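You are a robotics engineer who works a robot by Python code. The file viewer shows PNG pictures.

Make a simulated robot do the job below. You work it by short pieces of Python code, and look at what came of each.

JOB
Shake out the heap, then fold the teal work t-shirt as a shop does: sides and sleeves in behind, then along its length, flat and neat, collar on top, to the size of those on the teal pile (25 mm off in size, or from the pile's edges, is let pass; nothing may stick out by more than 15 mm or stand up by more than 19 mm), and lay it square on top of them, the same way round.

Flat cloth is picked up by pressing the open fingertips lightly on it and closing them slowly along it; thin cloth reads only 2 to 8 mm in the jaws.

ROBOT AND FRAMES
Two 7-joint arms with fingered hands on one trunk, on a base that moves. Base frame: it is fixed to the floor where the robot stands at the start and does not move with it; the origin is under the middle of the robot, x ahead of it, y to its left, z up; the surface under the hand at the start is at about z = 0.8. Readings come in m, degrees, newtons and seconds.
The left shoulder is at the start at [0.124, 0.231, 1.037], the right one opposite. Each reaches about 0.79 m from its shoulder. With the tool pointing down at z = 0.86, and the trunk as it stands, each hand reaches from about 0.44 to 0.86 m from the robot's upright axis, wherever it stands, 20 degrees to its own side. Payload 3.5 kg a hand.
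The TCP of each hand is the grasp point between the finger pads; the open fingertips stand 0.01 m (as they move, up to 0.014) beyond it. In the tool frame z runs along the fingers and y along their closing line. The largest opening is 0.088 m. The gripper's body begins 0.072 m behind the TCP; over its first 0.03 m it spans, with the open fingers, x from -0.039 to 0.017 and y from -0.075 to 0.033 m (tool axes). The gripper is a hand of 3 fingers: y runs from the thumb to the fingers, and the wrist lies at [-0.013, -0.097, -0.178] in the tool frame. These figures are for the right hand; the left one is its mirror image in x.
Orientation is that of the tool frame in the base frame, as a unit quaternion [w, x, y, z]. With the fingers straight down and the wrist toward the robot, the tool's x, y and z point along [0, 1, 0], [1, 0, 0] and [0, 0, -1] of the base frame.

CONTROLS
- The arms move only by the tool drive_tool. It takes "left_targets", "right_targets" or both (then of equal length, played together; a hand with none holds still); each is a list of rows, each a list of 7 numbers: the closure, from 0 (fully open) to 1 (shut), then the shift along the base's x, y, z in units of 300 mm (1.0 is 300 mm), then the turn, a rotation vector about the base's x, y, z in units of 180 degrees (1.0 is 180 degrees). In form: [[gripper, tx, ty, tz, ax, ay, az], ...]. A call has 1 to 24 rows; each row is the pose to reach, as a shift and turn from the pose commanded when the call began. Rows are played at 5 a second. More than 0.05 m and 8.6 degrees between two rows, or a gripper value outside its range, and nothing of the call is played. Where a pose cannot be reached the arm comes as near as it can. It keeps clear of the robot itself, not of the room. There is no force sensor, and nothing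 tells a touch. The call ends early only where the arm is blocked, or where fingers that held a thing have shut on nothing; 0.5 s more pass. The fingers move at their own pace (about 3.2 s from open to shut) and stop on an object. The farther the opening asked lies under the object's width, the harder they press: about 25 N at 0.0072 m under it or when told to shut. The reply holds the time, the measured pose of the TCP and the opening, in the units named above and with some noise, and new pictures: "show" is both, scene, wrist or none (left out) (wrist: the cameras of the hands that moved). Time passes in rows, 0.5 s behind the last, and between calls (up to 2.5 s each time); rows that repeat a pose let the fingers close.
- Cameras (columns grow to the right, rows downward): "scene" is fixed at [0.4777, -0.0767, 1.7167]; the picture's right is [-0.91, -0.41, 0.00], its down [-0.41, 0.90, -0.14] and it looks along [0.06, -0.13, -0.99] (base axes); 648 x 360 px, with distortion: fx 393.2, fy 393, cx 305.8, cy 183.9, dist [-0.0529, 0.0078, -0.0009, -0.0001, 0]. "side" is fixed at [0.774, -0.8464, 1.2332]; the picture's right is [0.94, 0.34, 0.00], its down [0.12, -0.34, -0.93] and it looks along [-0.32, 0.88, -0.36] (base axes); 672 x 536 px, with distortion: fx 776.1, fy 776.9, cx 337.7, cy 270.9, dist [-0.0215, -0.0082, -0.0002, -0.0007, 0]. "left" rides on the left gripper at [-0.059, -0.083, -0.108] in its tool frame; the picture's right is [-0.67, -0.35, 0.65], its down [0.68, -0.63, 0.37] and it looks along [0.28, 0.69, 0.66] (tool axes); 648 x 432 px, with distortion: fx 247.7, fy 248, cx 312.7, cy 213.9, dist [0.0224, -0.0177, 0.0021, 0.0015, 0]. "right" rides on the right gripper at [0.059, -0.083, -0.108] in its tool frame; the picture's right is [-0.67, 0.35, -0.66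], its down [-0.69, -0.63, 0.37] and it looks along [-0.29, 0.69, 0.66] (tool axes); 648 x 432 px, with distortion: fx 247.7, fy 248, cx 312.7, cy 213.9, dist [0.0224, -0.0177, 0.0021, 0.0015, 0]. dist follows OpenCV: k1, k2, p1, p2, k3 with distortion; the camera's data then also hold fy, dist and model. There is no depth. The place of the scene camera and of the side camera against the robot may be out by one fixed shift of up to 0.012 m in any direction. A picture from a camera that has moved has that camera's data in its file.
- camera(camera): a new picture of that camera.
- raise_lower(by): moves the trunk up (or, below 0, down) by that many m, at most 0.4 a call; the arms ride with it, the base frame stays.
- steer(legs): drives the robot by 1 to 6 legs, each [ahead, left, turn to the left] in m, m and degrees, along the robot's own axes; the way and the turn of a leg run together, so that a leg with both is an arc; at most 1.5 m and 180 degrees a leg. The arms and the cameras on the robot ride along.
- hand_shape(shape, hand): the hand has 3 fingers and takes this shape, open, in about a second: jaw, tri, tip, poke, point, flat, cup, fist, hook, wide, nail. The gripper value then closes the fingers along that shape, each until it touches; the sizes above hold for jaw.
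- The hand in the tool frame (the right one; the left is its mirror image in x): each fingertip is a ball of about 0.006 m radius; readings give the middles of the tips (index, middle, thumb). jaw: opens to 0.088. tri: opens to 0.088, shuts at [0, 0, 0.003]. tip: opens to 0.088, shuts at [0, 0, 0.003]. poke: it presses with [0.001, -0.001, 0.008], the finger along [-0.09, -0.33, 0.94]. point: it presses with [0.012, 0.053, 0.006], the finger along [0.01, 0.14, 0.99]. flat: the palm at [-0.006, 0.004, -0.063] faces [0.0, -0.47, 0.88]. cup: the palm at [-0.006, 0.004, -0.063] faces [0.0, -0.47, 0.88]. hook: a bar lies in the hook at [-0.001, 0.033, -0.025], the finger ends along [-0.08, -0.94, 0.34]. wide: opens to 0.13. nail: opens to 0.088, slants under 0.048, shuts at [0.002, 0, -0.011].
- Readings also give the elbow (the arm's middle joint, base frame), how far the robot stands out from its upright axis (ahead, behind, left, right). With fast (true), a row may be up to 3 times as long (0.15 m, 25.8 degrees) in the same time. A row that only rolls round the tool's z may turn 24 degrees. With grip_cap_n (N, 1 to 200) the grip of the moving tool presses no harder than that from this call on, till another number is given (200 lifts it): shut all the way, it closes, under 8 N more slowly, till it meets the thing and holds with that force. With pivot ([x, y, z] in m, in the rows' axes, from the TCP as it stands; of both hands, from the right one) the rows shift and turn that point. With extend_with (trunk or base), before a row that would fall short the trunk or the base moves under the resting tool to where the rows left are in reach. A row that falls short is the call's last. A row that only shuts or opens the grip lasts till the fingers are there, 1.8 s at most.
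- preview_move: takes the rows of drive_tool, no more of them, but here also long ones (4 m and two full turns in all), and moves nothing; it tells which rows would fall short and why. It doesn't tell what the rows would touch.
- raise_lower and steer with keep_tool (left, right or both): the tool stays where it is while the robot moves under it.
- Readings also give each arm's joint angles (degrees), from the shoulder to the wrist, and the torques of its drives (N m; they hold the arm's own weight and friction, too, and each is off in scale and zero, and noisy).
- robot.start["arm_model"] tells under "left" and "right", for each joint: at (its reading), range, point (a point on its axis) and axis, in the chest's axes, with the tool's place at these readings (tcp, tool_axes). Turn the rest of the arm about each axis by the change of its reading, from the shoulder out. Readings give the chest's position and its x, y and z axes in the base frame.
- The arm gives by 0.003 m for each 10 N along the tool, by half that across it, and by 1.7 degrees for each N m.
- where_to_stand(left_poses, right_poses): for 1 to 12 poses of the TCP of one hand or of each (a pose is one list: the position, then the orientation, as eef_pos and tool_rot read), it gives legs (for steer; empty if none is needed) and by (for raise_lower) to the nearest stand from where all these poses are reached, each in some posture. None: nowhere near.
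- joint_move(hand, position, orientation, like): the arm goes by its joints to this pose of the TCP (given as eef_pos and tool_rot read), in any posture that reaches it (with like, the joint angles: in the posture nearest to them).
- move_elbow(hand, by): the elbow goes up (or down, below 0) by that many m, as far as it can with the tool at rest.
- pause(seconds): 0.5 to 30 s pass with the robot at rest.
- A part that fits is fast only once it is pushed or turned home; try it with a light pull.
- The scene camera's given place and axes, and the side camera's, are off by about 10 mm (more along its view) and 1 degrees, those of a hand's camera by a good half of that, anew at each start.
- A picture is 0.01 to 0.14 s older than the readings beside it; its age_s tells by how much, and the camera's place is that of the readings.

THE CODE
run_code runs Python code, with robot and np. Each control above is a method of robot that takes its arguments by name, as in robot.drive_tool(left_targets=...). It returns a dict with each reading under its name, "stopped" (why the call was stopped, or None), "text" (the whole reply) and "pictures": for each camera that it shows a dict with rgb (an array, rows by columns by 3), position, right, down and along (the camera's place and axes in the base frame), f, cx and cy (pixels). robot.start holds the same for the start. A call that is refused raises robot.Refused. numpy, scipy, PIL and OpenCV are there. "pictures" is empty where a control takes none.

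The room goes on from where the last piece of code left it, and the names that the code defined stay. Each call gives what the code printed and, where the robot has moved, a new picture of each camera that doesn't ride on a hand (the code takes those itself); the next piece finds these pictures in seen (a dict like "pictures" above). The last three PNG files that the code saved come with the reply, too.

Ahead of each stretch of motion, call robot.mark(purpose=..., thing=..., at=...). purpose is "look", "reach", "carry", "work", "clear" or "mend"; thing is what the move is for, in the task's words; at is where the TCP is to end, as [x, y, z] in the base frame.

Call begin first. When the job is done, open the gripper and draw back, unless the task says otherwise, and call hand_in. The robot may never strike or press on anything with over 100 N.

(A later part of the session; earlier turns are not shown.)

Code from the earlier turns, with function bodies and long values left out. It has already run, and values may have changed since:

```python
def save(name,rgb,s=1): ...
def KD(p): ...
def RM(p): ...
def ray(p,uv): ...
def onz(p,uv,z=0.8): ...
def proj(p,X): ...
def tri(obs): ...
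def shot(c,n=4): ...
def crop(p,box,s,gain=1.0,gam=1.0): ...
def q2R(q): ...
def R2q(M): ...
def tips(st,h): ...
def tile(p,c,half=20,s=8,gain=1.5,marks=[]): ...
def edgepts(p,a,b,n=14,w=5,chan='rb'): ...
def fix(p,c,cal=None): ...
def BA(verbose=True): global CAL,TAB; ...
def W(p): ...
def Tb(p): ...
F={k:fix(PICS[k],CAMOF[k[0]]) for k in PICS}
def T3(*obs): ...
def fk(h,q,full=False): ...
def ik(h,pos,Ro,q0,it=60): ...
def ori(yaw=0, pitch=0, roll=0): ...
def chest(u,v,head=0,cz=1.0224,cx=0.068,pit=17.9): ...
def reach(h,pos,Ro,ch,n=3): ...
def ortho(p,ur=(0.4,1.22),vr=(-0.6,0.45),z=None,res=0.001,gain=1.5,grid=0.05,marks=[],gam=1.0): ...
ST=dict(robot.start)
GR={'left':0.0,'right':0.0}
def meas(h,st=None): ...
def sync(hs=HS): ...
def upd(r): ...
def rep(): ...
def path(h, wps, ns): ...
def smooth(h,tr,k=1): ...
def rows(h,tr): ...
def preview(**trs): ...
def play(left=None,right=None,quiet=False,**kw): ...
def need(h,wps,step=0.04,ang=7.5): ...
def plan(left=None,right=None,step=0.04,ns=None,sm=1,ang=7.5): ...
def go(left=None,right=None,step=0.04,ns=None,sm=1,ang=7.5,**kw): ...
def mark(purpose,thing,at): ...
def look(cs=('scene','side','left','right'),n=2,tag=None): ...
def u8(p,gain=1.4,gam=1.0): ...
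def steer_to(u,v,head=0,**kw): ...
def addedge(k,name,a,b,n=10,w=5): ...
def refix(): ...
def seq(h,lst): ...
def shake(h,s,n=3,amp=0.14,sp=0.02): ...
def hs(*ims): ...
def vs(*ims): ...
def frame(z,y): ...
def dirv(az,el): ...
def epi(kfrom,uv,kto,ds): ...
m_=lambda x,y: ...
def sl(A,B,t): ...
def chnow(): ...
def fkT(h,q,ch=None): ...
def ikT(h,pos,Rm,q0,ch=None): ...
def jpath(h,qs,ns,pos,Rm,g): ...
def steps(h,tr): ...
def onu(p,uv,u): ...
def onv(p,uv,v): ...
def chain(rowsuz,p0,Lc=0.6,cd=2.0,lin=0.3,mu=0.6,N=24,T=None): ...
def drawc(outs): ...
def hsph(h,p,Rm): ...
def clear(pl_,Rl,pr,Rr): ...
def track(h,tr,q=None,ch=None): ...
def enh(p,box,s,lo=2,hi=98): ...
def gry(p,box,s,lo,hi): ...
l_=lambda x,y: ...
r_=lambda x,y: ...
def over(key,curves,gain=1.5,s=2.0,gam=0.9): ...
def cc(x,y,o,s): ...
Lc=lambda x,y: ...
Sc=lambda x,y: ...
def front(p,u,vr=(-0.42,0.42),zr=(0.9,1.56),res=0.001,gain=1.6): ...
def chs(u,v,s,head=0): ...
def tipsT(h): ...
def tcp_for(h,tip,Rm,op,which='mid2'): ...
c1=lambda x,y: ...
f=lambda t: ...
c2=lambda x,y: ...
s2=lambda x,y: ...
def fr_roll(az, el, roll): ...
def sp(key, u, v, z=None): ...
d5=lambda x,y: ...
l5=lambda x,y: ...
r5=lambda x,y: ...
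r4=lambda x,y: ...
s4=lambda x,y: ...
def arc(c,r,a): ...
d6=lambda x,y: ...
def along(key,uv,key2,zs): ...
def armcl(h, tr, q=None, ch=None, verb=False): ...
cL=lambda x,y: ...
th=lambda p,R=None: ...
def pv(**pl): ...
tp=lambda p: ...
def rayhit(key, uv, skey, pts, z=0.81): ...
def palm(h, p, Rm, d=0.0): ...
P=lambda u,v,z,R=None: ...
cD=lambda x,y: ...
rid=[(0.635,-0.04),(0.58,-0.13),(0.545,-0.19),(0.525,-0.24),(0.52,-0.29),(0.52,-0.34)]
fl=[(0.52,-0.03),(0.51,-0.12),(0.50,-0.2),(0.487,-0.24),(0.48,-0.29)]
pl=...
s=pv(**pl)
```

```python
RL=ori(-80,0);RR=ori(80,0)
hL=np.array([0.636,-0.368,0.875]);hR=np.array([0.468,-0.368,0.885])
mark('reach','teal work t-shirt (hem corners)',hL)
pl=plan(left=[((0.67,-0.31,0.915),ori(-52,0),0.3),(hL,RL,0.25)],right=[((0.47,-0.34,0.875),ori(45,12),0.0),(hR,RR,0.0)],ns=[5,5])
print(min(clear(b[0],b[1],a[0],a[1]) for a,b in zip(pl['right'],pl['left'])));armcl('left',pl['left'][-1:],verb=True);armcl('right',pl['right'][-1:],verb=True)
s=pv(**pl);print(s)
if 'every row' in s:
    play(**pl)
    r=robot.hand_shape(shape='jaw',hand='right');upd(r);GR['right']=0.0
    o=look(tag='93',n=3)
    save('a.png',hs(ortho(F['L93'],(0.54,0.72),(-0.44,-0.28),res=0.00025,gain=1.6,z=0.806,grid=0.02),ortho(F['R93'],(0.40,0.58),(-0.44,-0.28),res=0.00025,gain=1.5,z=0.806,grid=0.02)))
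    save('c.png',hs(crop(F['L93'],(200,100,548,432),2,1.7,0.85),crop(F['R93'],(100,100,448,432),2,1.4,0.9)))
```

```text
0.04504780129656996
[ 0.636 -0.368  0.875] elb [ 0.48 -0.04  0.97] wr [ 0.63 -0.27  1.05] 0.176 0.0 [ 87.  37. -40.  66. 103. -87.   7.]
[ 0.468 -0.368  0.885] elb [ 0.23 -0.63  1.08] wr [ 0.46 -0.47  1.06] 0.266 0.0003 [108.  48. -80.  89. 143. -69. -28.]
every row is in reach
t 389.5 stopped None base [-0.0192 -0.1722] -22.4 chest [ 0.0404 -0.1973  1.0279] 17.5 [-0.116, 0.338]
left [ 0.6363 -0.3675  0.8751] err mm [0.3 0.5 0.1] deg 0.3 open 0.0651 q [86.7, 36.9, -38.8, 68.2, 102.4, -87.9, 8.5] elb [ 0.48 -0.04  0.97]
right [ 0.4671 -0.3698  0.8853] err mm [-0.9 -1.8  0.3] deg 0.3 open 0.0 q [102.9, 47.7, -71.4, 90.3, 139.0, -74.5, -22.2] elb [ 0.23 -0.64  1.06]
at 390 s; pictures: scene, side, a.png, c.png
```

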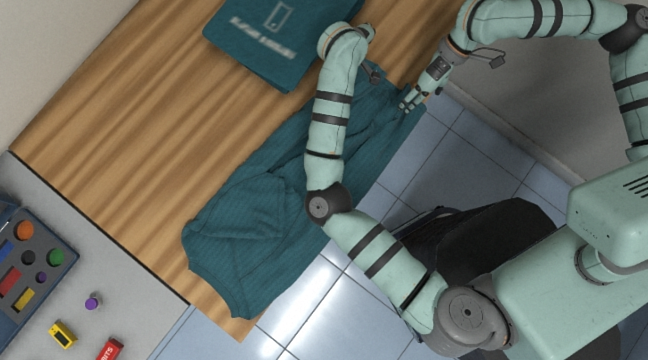

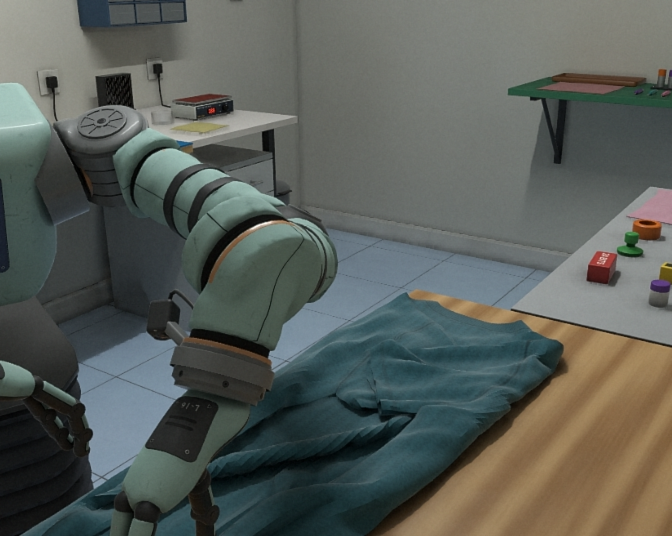

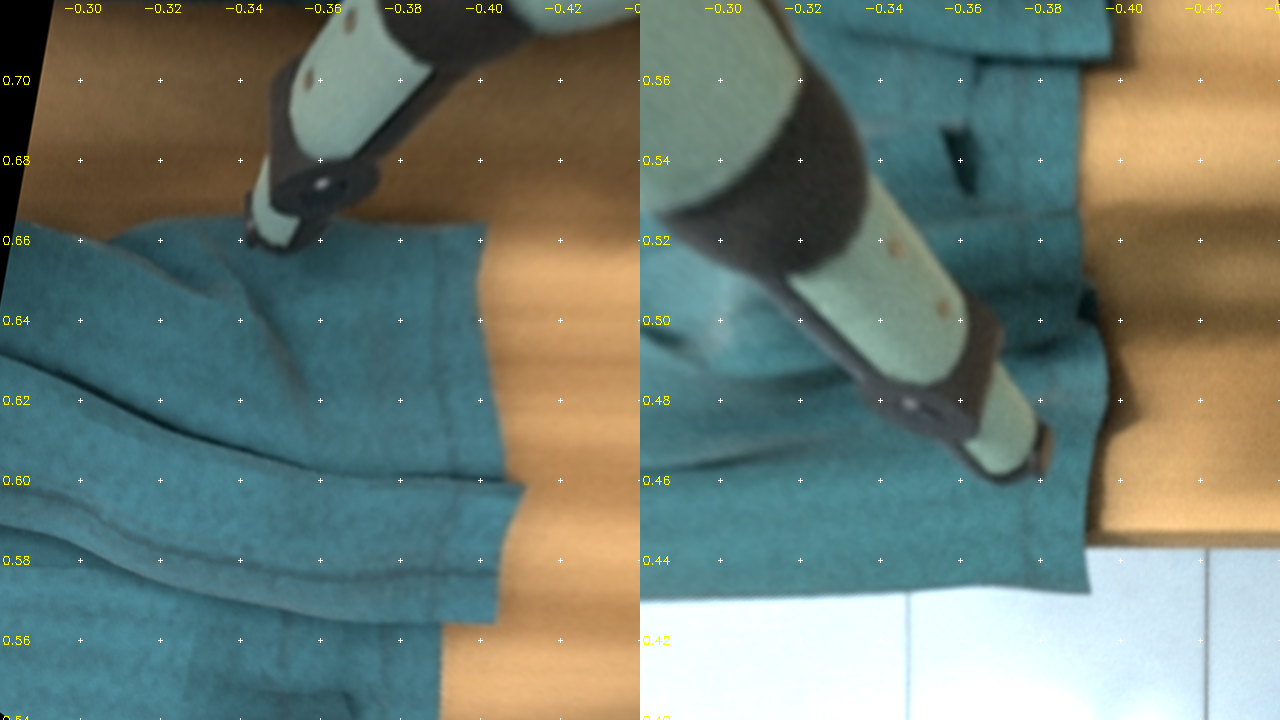

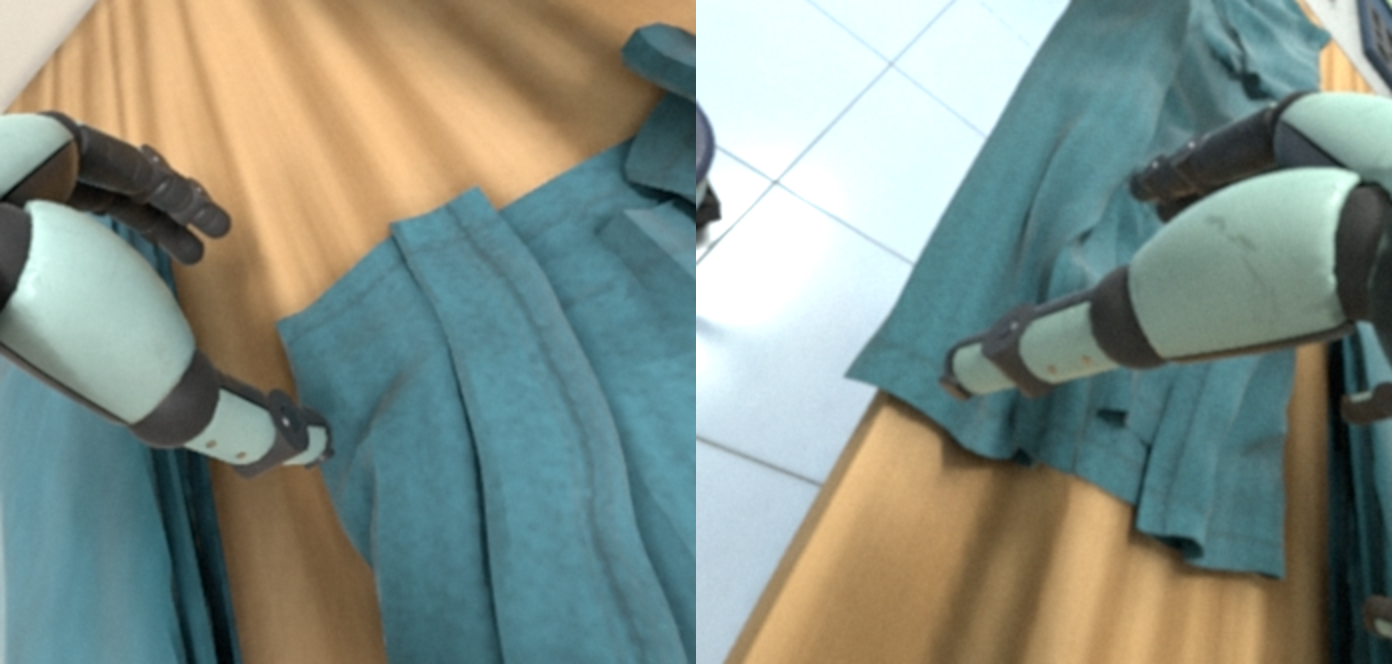

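```python
RL=ori(-85,-3);RR=ori(85,4);g=0.47
pL=np.array([0.639,-0.383,0.8072]);pR=np.array([0.469,-0.376,0.8068])
mark('reach','teal work t-shirt (hem corners)',pL)
pl=plan(left=[(pL+[0,0,0.03],RL,g),(pL+[0,0,0.008],RL,g),(pL,RL,g)],right=[(pR+[0,0,0.035],RR,g),(pR+[0,0,0.008],RR,g),(pR,RR,g)],ns=[4,2,1],sm=0)
for h in pl: pl[h]=[(a[0],a[1],g) for a in pl[h]]
s=pv(**pl);print(s)
if 'every row' in s:
    play(**pl);print(tipsT('left').round(4),tipsT('right').round(4))
    o=look(('left','right'),tag='94',n=2)
    save('c.png',hs(crop(F['L94'],(200,130,500,400),2.3,1.7,0.85),crop(F['R94'],(120,130,420,400),2.3,1.4,0.9)))
```

```text
every row is in reach
t 392.3 stopped None base [-0.0192 -0.1722] -22.4 chest [ 0.0378 -0.1966  1.029 ] 17.3 [-0.116, 0.338]
left [ 0.6381 -0.3832  0.8108] err mm [-0.9 -0.2  3.6] deg 0.3 open 0.0455 q [85.2, 29.5, -40.0, 56.2, 100.1, -85.0, -4.5] elb [ 0.47 -0.07  0.95]
right [ 0.4673 -0.3771  0.8116] err mm [-1.7 -1.1  4.8] deg 0.2 open 0.0466 q [92.1, 44.8, -70.1, 86.2, 137.1, -72.0, -36.1] elb [ 0.23 -0.64  1.  ]
[[ 0.635  -0.4124  0.8064]
 [ 0.65   -0.4119  0.806 ]
 [ 0.6352 -0.3532  0.8089]] [[ 0.4646 -0.3473  0.811 ]
 [ 0.479  -0.348   0.8093]
 [ 0.4661 -0.4069  0.8077]]
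at 393 s; pictures: scene, side, c.png
```

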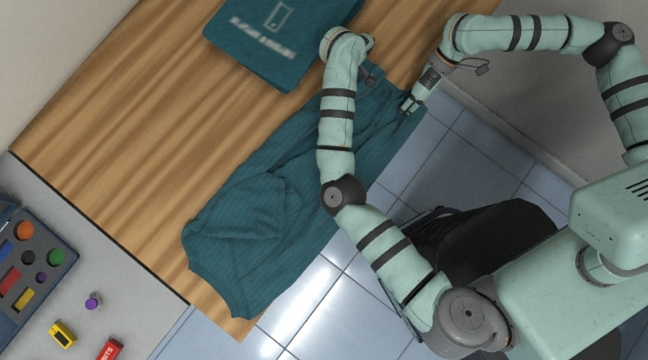

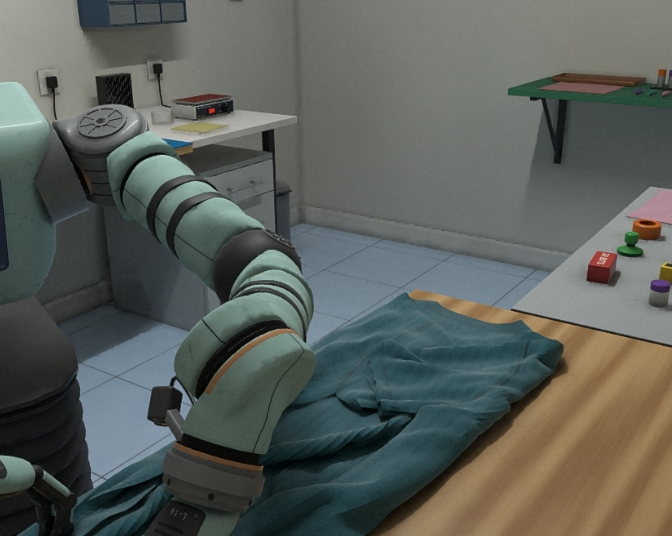

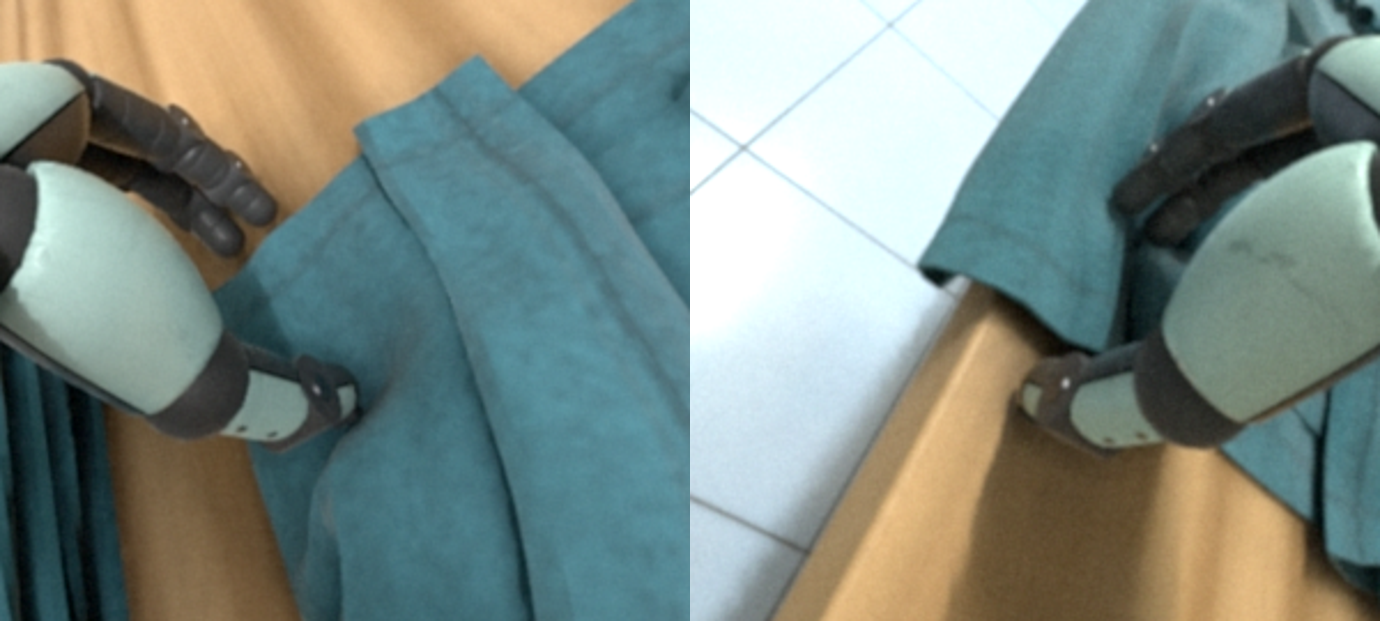

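```python
RR1=ori(85,7.5);RR2=ori(85,5);RL2=ori(-85,-2)
gs=[0.47,0.55,0.63,0.71,0.79,0.88,1,1,1]
Lr=[(pL+[0,0,0.0005 if i<5 else 0.001],RL if i<4 else RL2,x) for i,x in enumerate(gs)]
Rr_=[(pR+[0,0,0 if i<5 else 0.001],RR1 if i<5 else RR2,x) for i,x in enumerate(gs)]
ok=play(left=Lr,right=Rr_);print(ST['left_fingertips'],ST['right_fingertips'])
if ok:
    mark('work','teal work t-shirt (fold along its length)',(0.668,0.195,0.85))
    play(**plan(left=[((0.64,-0.375,0.865),ori(-85,0),1.0)],right=[((0.468,-0.368,0.865),ori(85,0),1.0)],ns=[3],sm=0))
o=look(tag='95',n=2)
save('c.png',hs(crop(F['L95'],(200,100,548,432),2,1.7,0.85),crop(F['R95'],(100,100,448,432),2,1.4,0.9)))
```

```text
t 399.0 stopped None base [-0.0192 -0.1722] -22.4 chest [ 0.0391 -0.1968  1.0285] 17.4 [-0.116, 0.338]
left [ 0.6387 -0.3825  0.8104] err mm [-0.3  0.5  2.2] deg 0.3 open 0.0073 q [84.3, 30.2, -39.6, 58.0, 99.7, -84.1, -4.4] elb [ 0.47 -0.06  0.95]
right [ 0.4679 -0.3773  0.81  ] err mm [-1.1 -1.3  2.2] deg 0.3 open 0.0064 q [91.1, 44.9, -69.2, 86.1, 137.7, -72.0, -37.2] elb [ 0.22 -0.64  1.  ]
[[-0.0047, 0.0067, 0.0036], [0.0083, 0.0084, 0.0021], [-0.0003, -0.0049, 0.0007]] [[0.0063, 0.0078, 0.0035], [-0.0086, 0.0076, 0.0024], [0.0017, -0.0035, 0.001]]
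t 400.1 stopped None base [-0.0192 -0.1722] -22.4 chest [ 0.0408 -0.1974  1.0273] 17.6 [-0.116, 0.338]
left [ 0.6402 -0.3747  0.8651] err mm [0.2 0.3 0.1] deg 0.1 open 0.0044 q [87.5, 34.0, -37.7, 62.1, 104.4, -89.1, 0.3] elb [ 0.48 -0.05  0.97]
right [ 0.4674 -0.369   0.865 ] err mm [-0.6 -1.   0. ] deg 0.3 open 0.0057 q [101.0, 45.7, -71.7, 87.9, 140.5, -76.3, -28.2] elb [ 0.23 -0.63  1.04]
at 400 s; pictures: scene, side, c.png
```

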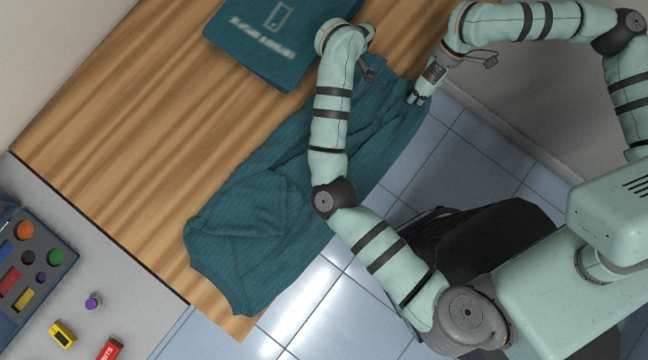

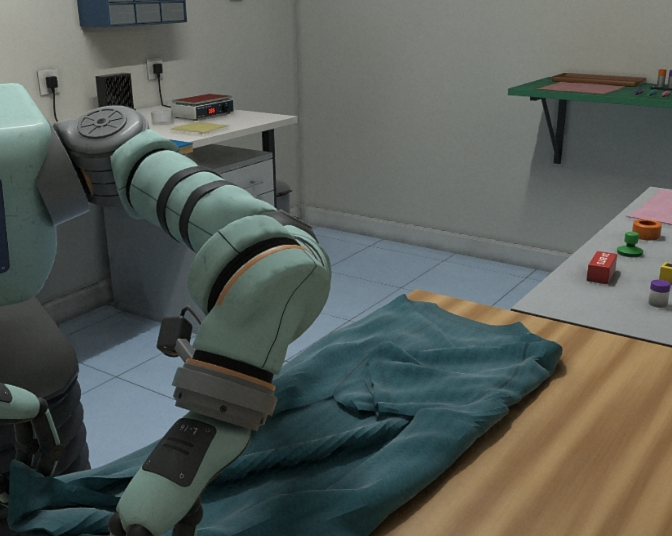

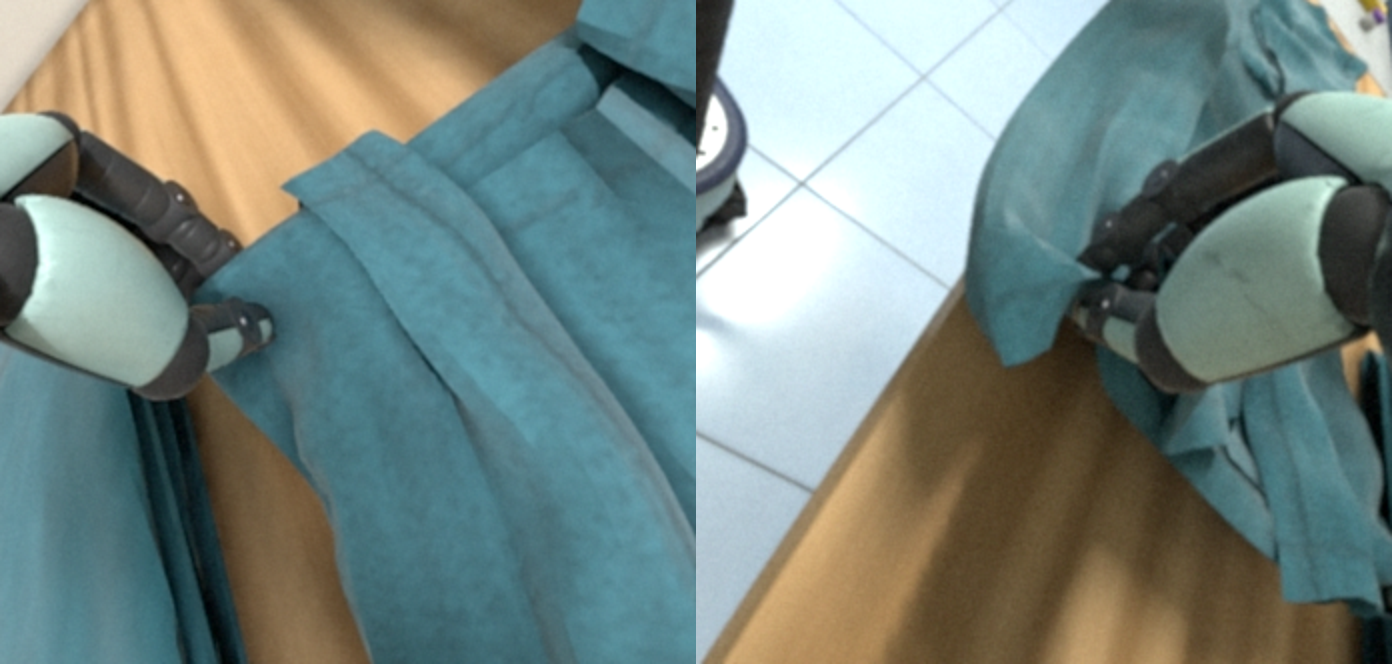

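```python
WL=[((0.646,-0.345,0.935),ori(-85,3),1.0),((0.652,-0.275,1.0),ori(-85,6),1.0)]
WR=[((0.467,-0.338,0.935),ori(85,-2),1.0),((0.467,-0.262,1.0),ori(85,-4),1.0)]
pl=plan(left=WL,right=WR,ns=[3,4])
print(min(clear(b[0],b[1],a[0],a[1]) for a,b in zip(pl['right'],pl['left'])));armcl('left',pl['left'][-1:],verb=True);armcl('right',pl['right'][-1:],verb=True)
s=pv(**pl);print(s)
if 'every row' in s:
    play(**pl)
    o=look(tag='96',n=3)
    save('b.png',ortho(F['S96'],(0.30,0.80),(-0.46,0.34),res=0.0007,gain=2.1,z=0.81))
    save('a.png',crop(F['D96'],(0,150,672,536),2,1.6,0.9))
    save('c.png',hs(crop(F['L96'],(200,100,648,432),1.6,1.7,0.85),crop(F['R96'],(50,100,498,432),1.6,1.4,0.9)))
```

```text
0.05836521345033187
[ 0.652 -0.275  1.   ] elb [0.49 0.02 1.02] wr [ 0.65 -0.16  1.17] 0.224 0.0 [  91.   50.  -30.   70.  123. -102.    5.]
[ 0.467 -0.262  1.   ] elb [ 0.27 -0.55  1.13] wr [ 0.47 -0.35  1.18] 0.369 0.0001 [122.  33. -72.  78. 150. -85. -12.]
every row is in reach
t 402.5 stopped None base [-0.0192 -0.1722] -22.4 chest [ 0.041  -0.1971  1.0274] 17.6 [-0.116, 0.338]
left [ 0.652  -0.2747  0.9995] err mm [ 0.   0.3 -0.5] deg 0.0 open 0.0044 q [90.8, 51.1, -29.7, 71.3, 123.2, -101.6, 6.0] elb [0.48 0.03 1.02]
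right [ 0.4671 -0.2635  0.9999] err mm [ 0.1 -1.5 -0.1] deg 0.2 open 0.0033 q [122.4, 33.6, -71.9, 78.4, 149.8, -84.8, -11.2] elb [ 0.27 -0.55  1.14]
at 403 s; pictures: scene, side, b.png, a.png, c.png
```

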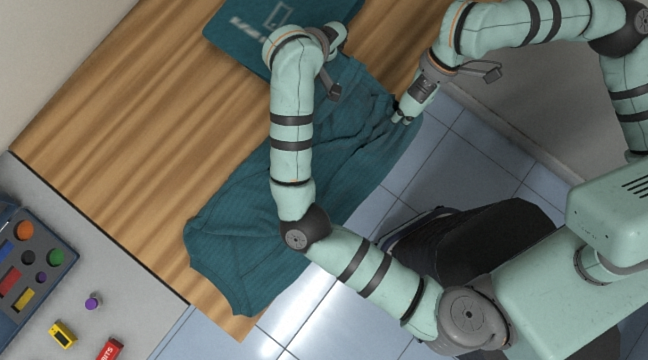

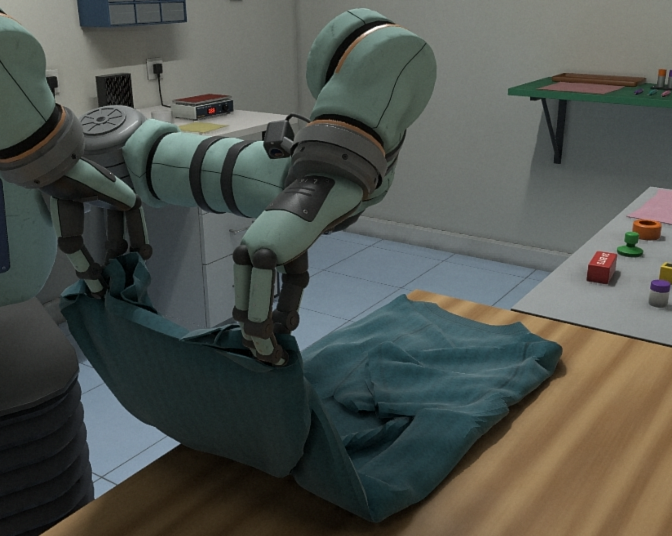

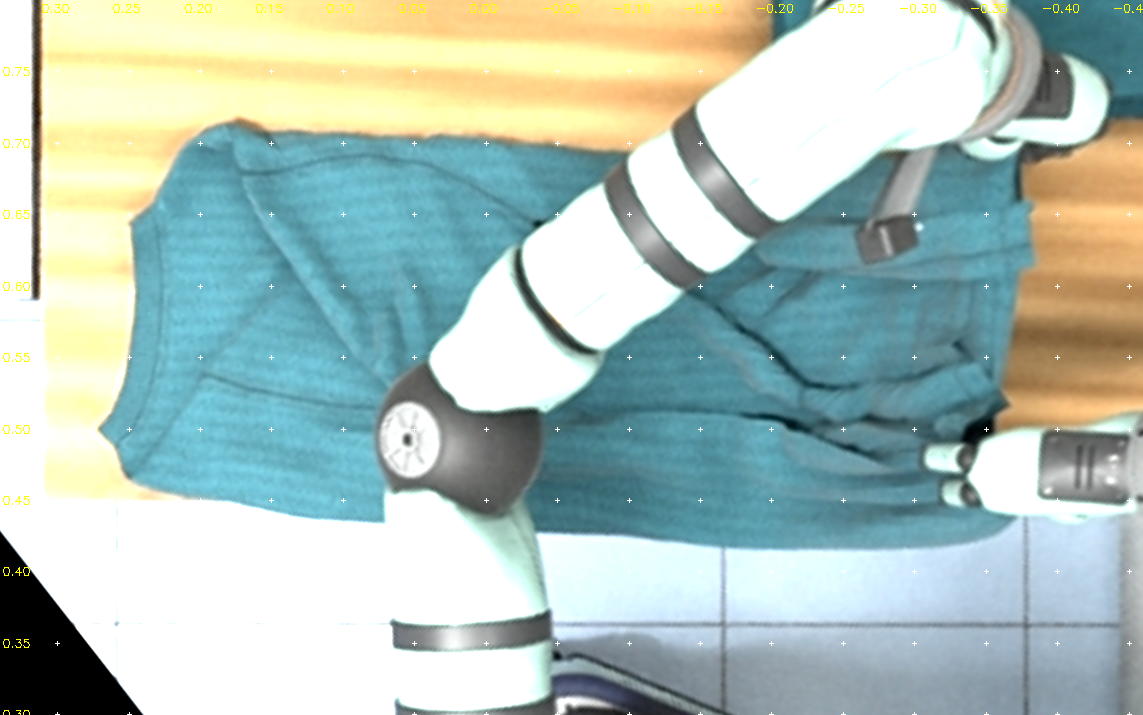

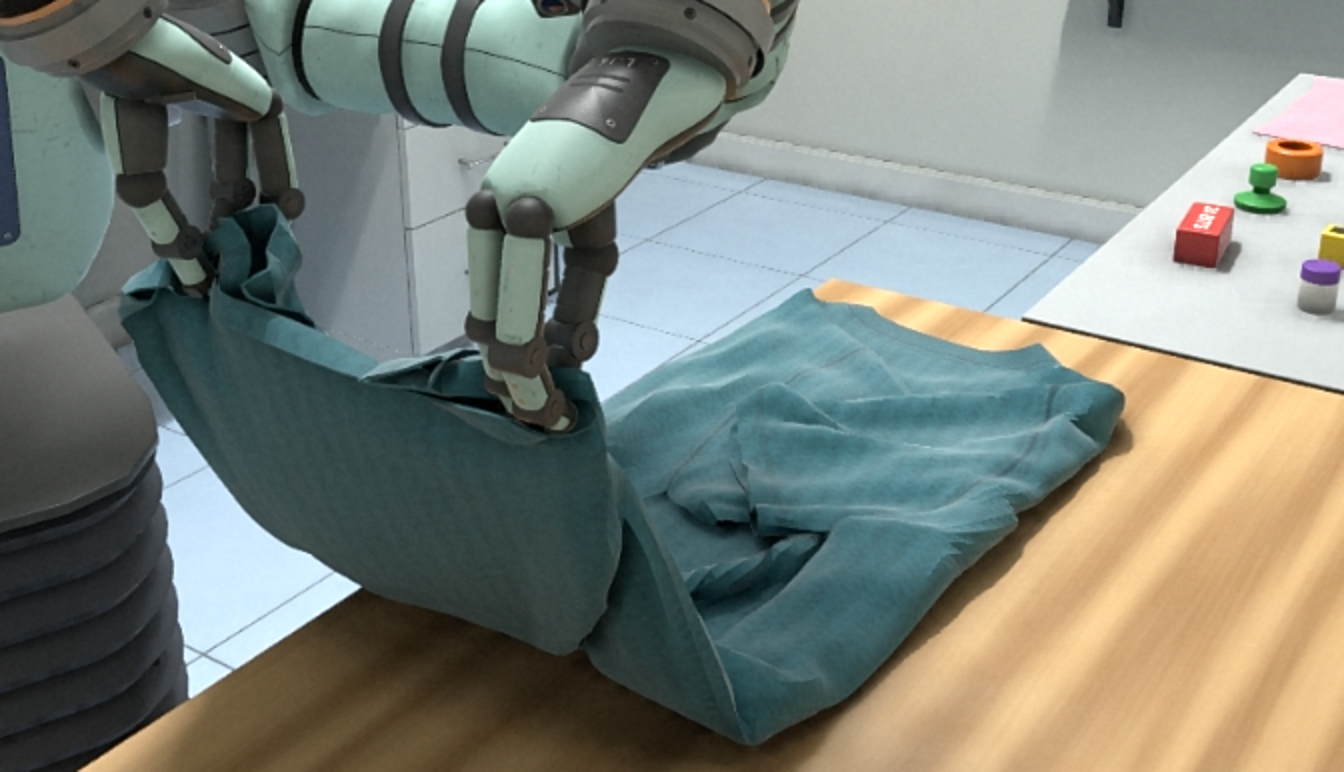

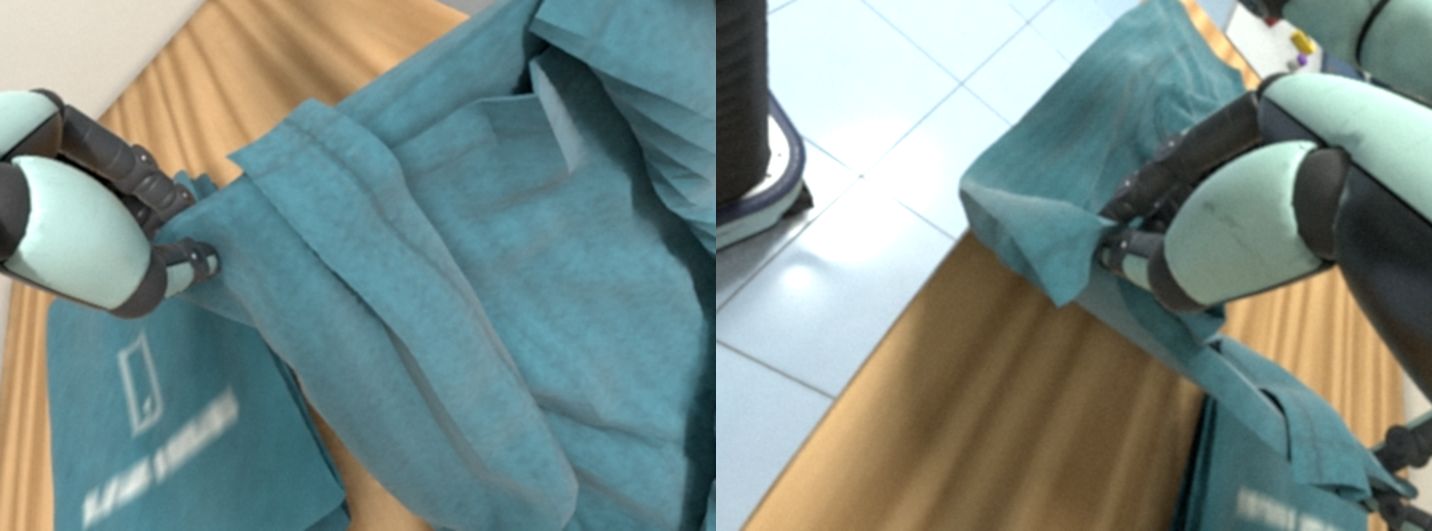

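```python
r=steer_to(0.001,0.208,-22.4);rep();print(r['stopped'])
o=look(tag='97',n=3)
save('b.png',ortho(F['S97'],(0.30,0.80),(-0.3,0.45),res=0.0007,gain=2.1,z=0.81))
save('a.png',crop(F['D97'],(200,150,672,536),2.4,1.6,0.9))
```

```text
t 406.1 stopped None base [0.0017 0.2138] -22.6 chest [0.0621 0.1873 1.0275] 17.6 [-0.116, 0.339]
left [0.6732 0.1072 0.9998] err mm [0. 0. 0.] deg 0.0 open 0.0044 q [90.7, 51.2, -29.7, 71.2, 123.3, -101.7, 5.8] elb [0.51 0.41 1.02]
right [0.4874 0.1193 1.0002] err mm [0. 0. 0.] deg 0.0 open 0.0033 q [122.6, 33.4, -72.1, 78.3, 149.9, -85.0, -11.0] elb [ 0.29 -0.17  1.14]
None
at 407 s; pictures: scene, side, b.png, a.png
```

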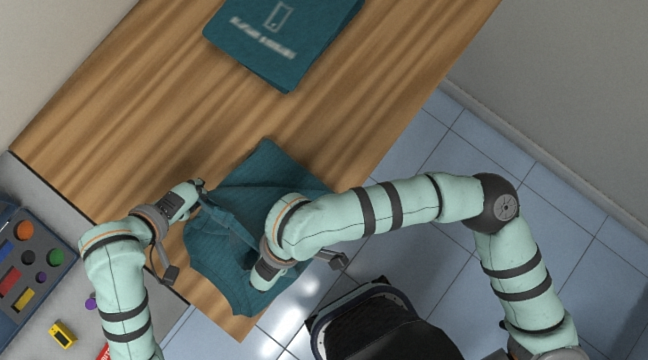

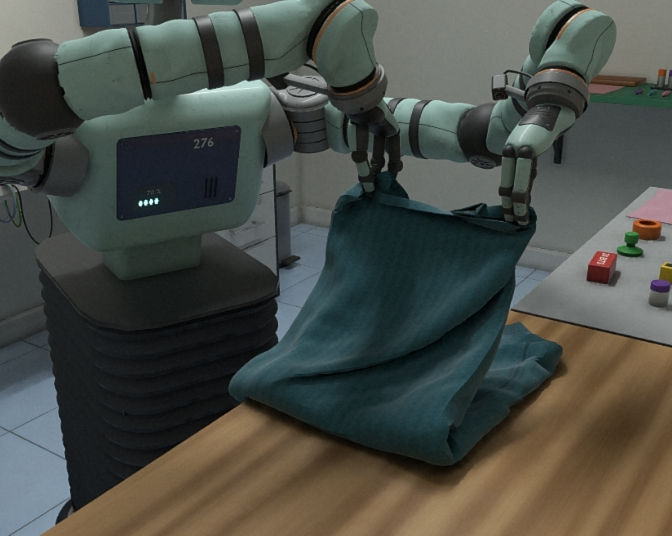

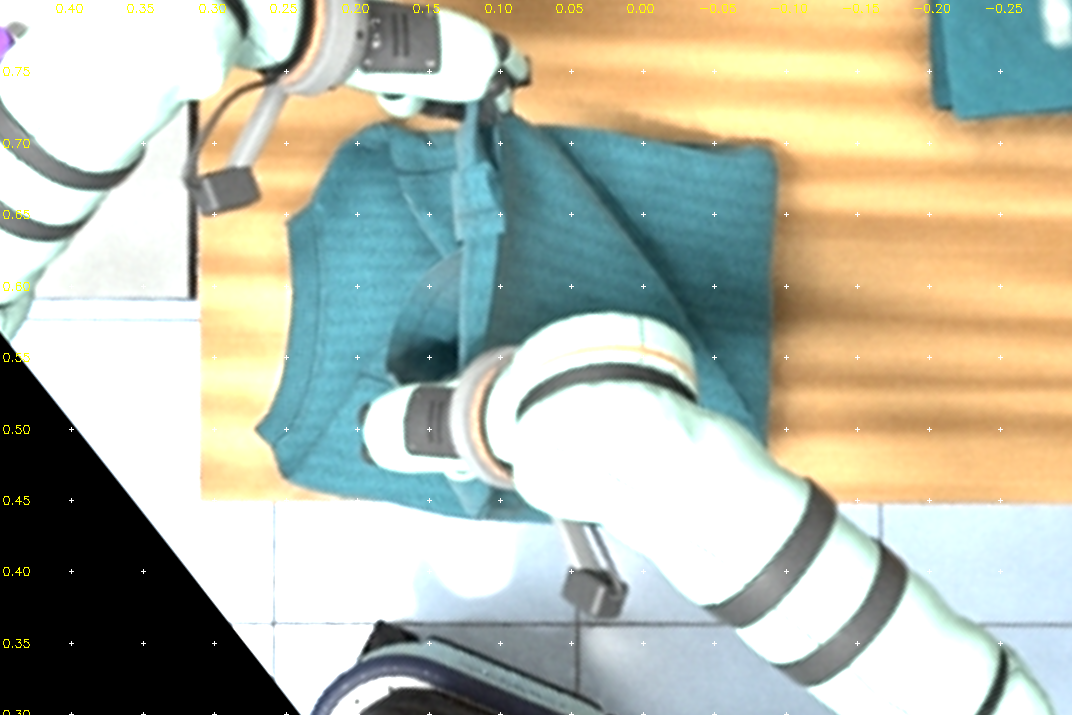

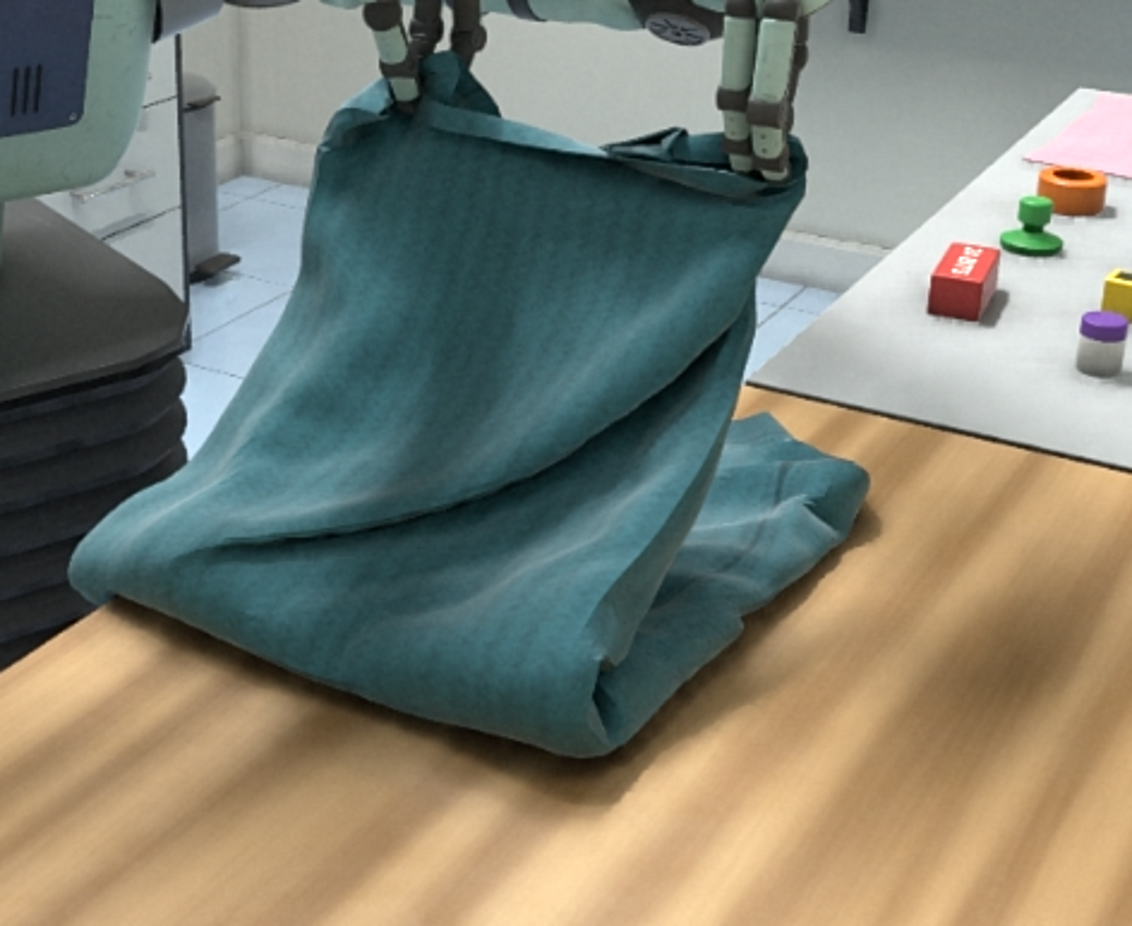

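```python
WL=[((0.671,0.165,0.93),ori(-88,20),1.0),((0.668,0.192,0.848),ori(-92,34),1.0)]
WR=[((0.486,0.188,0.93),ori(82,-14),1.0),((0.484,0.220,0.845),ori(78,-24),1.0)]
pl=plan(left=WL,right=WR,ns=[4,4])
print(min(clear(b[0],b[1],a[0],a[1]) for a,b in zip(pl['right'],pl['left'])));armcl('left',pl['left'][-1:],verb=True);armcl('right',pl['right'][-1:],verb=True)
s=pv(**pl);print(s)
if 'every row' in s:
    play(**pl)
    o=look(tag='98',n=3)
    save('b.png',ortho(F['S98'],(0.36,0.80),(-0.16,0.36),res=0.0005,gain=2.1,z=0.82))
    save('a.png',crop(F['D98'],(200,220,672,500),2.6,1.6,0.9))
    save('c.png',hs(crop(F['L98'],(200,100,648,432),1.6,1.7,0.85),crop(F['R98'],(50,100,498,432),1.6,1.4,0.9)))
```

```text
0.06429427861603475
[0.668 0.192 0.848] elb [0.44 0.49 0.86] wr [0.69 0.37 0.94] 0.067 0.0 [ 50.  48.  -4.  78. 133. -85. -36.]
[0.484 0.22  0.845] elb [ 0.33 -0.03  1.09] wr [0.49 0.2  1.05] 0.25 0.0 [124.   6. -89.  64. 136. -79.   2.]
every row is in reach
t 410.0 stopped None base [0.0017 0.2138] -22.6 chest [0.062  0.1874 1.0269] 17.6 [-0.116, 0.339]
left [0.6672 0.1911 0.8475] err mm [-0.8 -0.9 -0.5] deg 0.2 open 0.0044 q [49.1, 47.9, -2.7, 79.8, 132.0, -84.8, -35.0] elb [0.43 0.49 0.86]
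right [0.4834 0.2193 0.8441] err mm [-0.6 -0.7 -0.9] deg 0.2 open 0.0033 q [124.5, 5.9, -88.4, 65.5, 135.1, -78.5, 3.2] elb [ 0.32 -0.03  1.1 ]
at 410 s; pictures: scene, side, b.png, a.png, c.png
```

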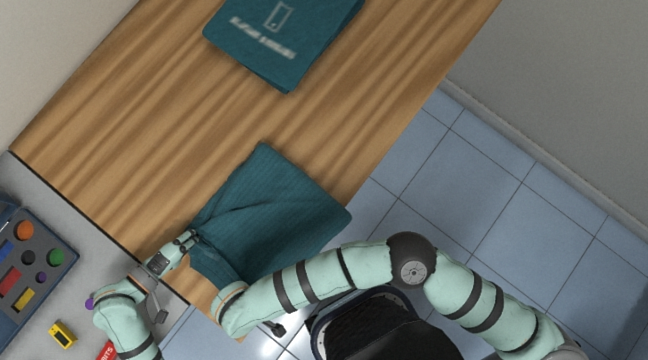

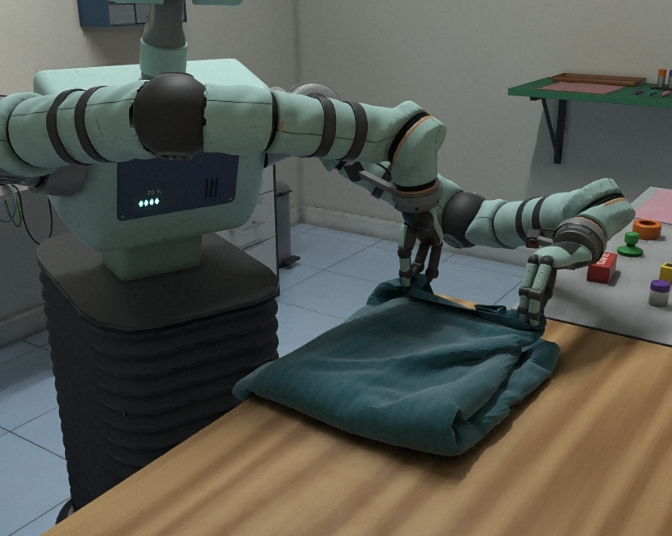

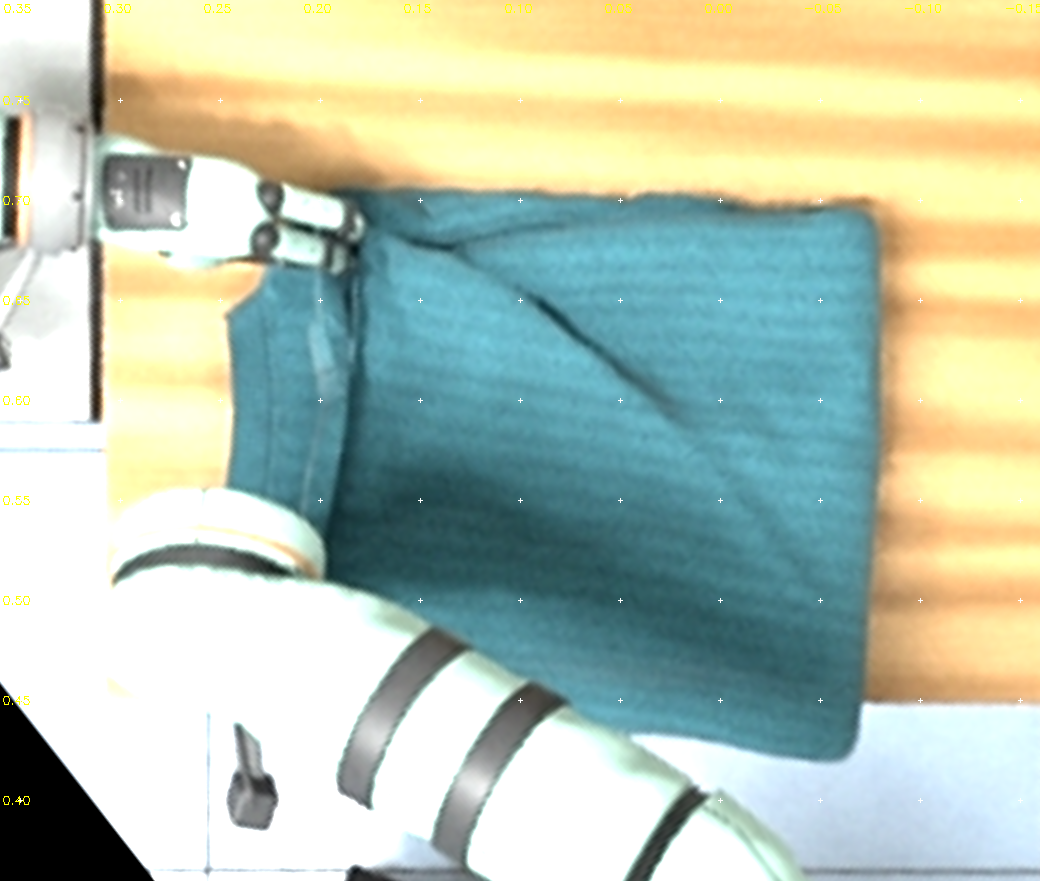

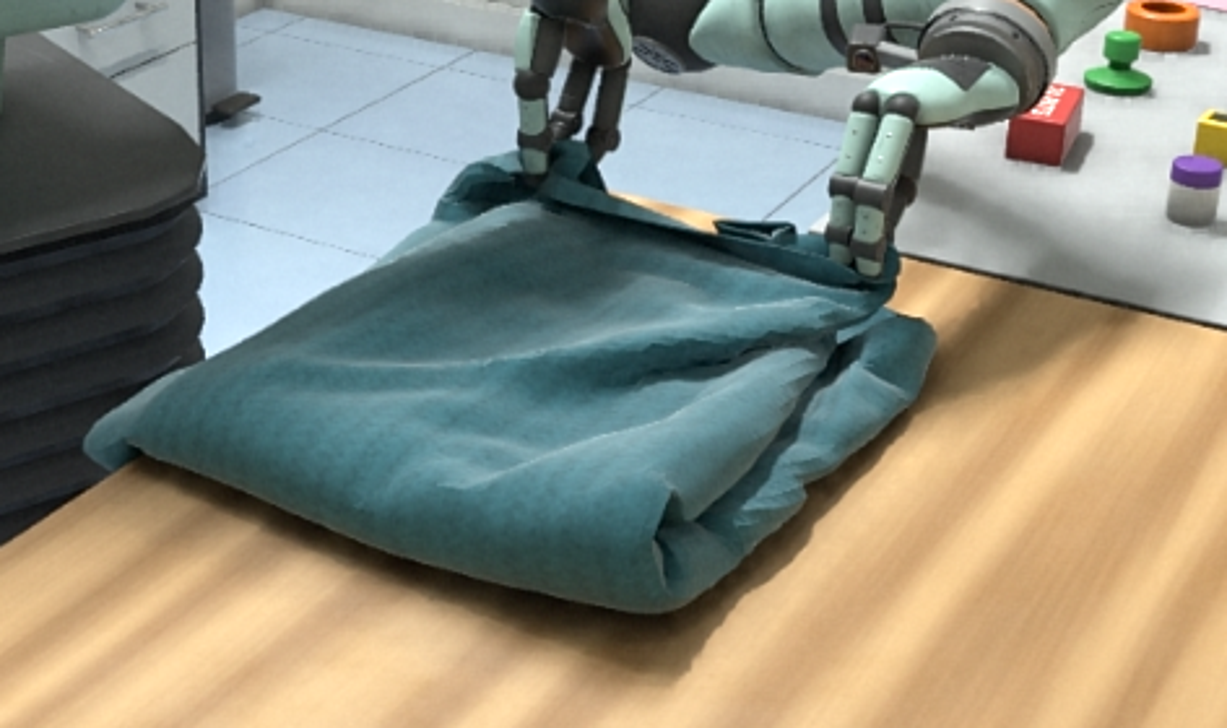

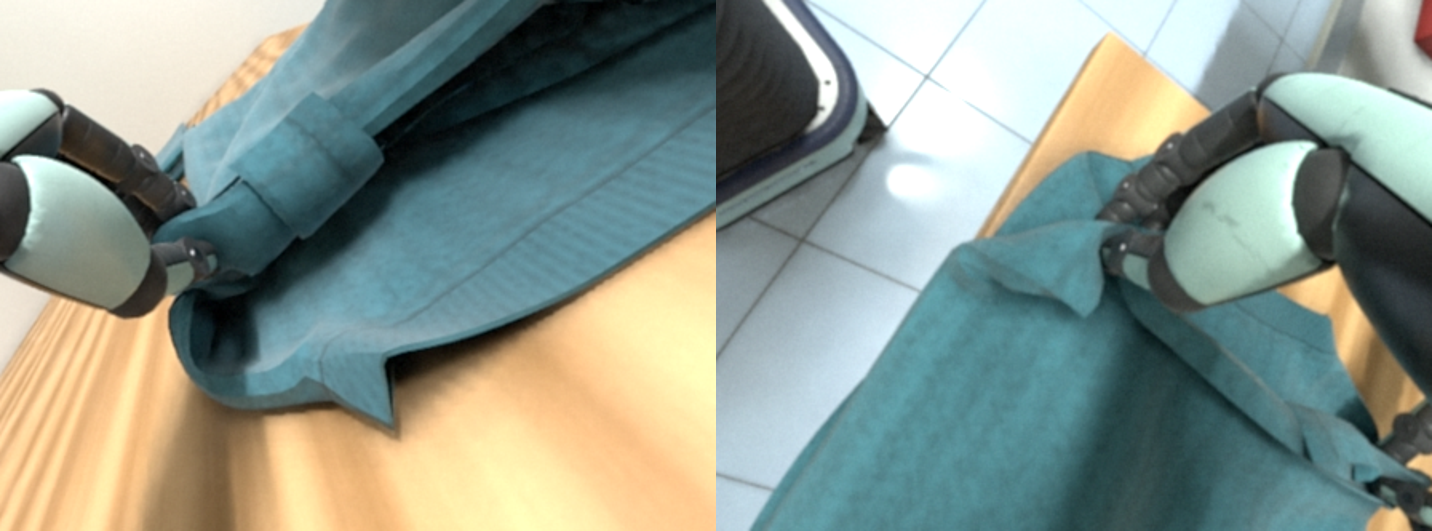

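```python
RL=ori(-92,34);RR=ori(78,-24)
pL=np.array([0.668,0.196,0.840]);pR=np.array([0.484,0.224,0.834])
mark('clear','teal work t-shirt (hem)',(0.668,0.245,0.885))
play(left=[(pL,RL,1.0),(pL,RL,0.78)],right=[(pR,RR,1.0),(pR,RR,0.75)],quiet=True)
RR2=ori(78,-12)
pl=plan(left=[((0.668,0.228,0.841),ori(-92,30),0.78),((0.668,0.24,0.885),ori(-90,22),0.7)],right=[((0.482,0.262,0.828),RR2,0.75),((0.482,0.262,0.88),ori(78,-5),0.7)],ns=[3,2],sm=0)
s=pv(**pl);print(s)
if 'every row' in s:
    play(**pl)
    o=look(tag='99',n=3)
    save('b.png',ortho(F['S99'],(0.36,0.80),(-0.16,0.36),res=0.0005,gain=2.1,z=0.82))
    save('a.png',crop(F['D99'],(200,220,672,500),2.6,1.6,0.9))
    save('c.png',hs(crop(F['L99'],(200,100,648,432),1.6,1.7,0.85),crop(F['R99'],(50,100,498,432),1.6,1.4,0.9)))
```

```text
every row is in reach
t 413.8 stopped None base [0.0017 0.2138] -22.6 chest [0.0621 0.1874 1.0264] 17.6 [-0.116, 0.339]
left [0.6669 0.2378 0.8855] err mm [-1.1 -2.2  0.5] deg 0.1 open 0.0264 q [52.1, 59.8, -5.8, 84.0, 133.6, -90.4, -23.1] elb [0.44 0.53 0.91]
right [0.4819 0.2611 0.8795] err mm [-0.1 -0.9 -0.5] deg 0.2 open 0.0262 q [121.1, 11.7, -81.2, 74.2, 128.5, -62.6, 0.0] elb [ 0.32 -0.07  1.09]
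at 414 s; pictures: scene, side, b.png, a.png, c.png
```

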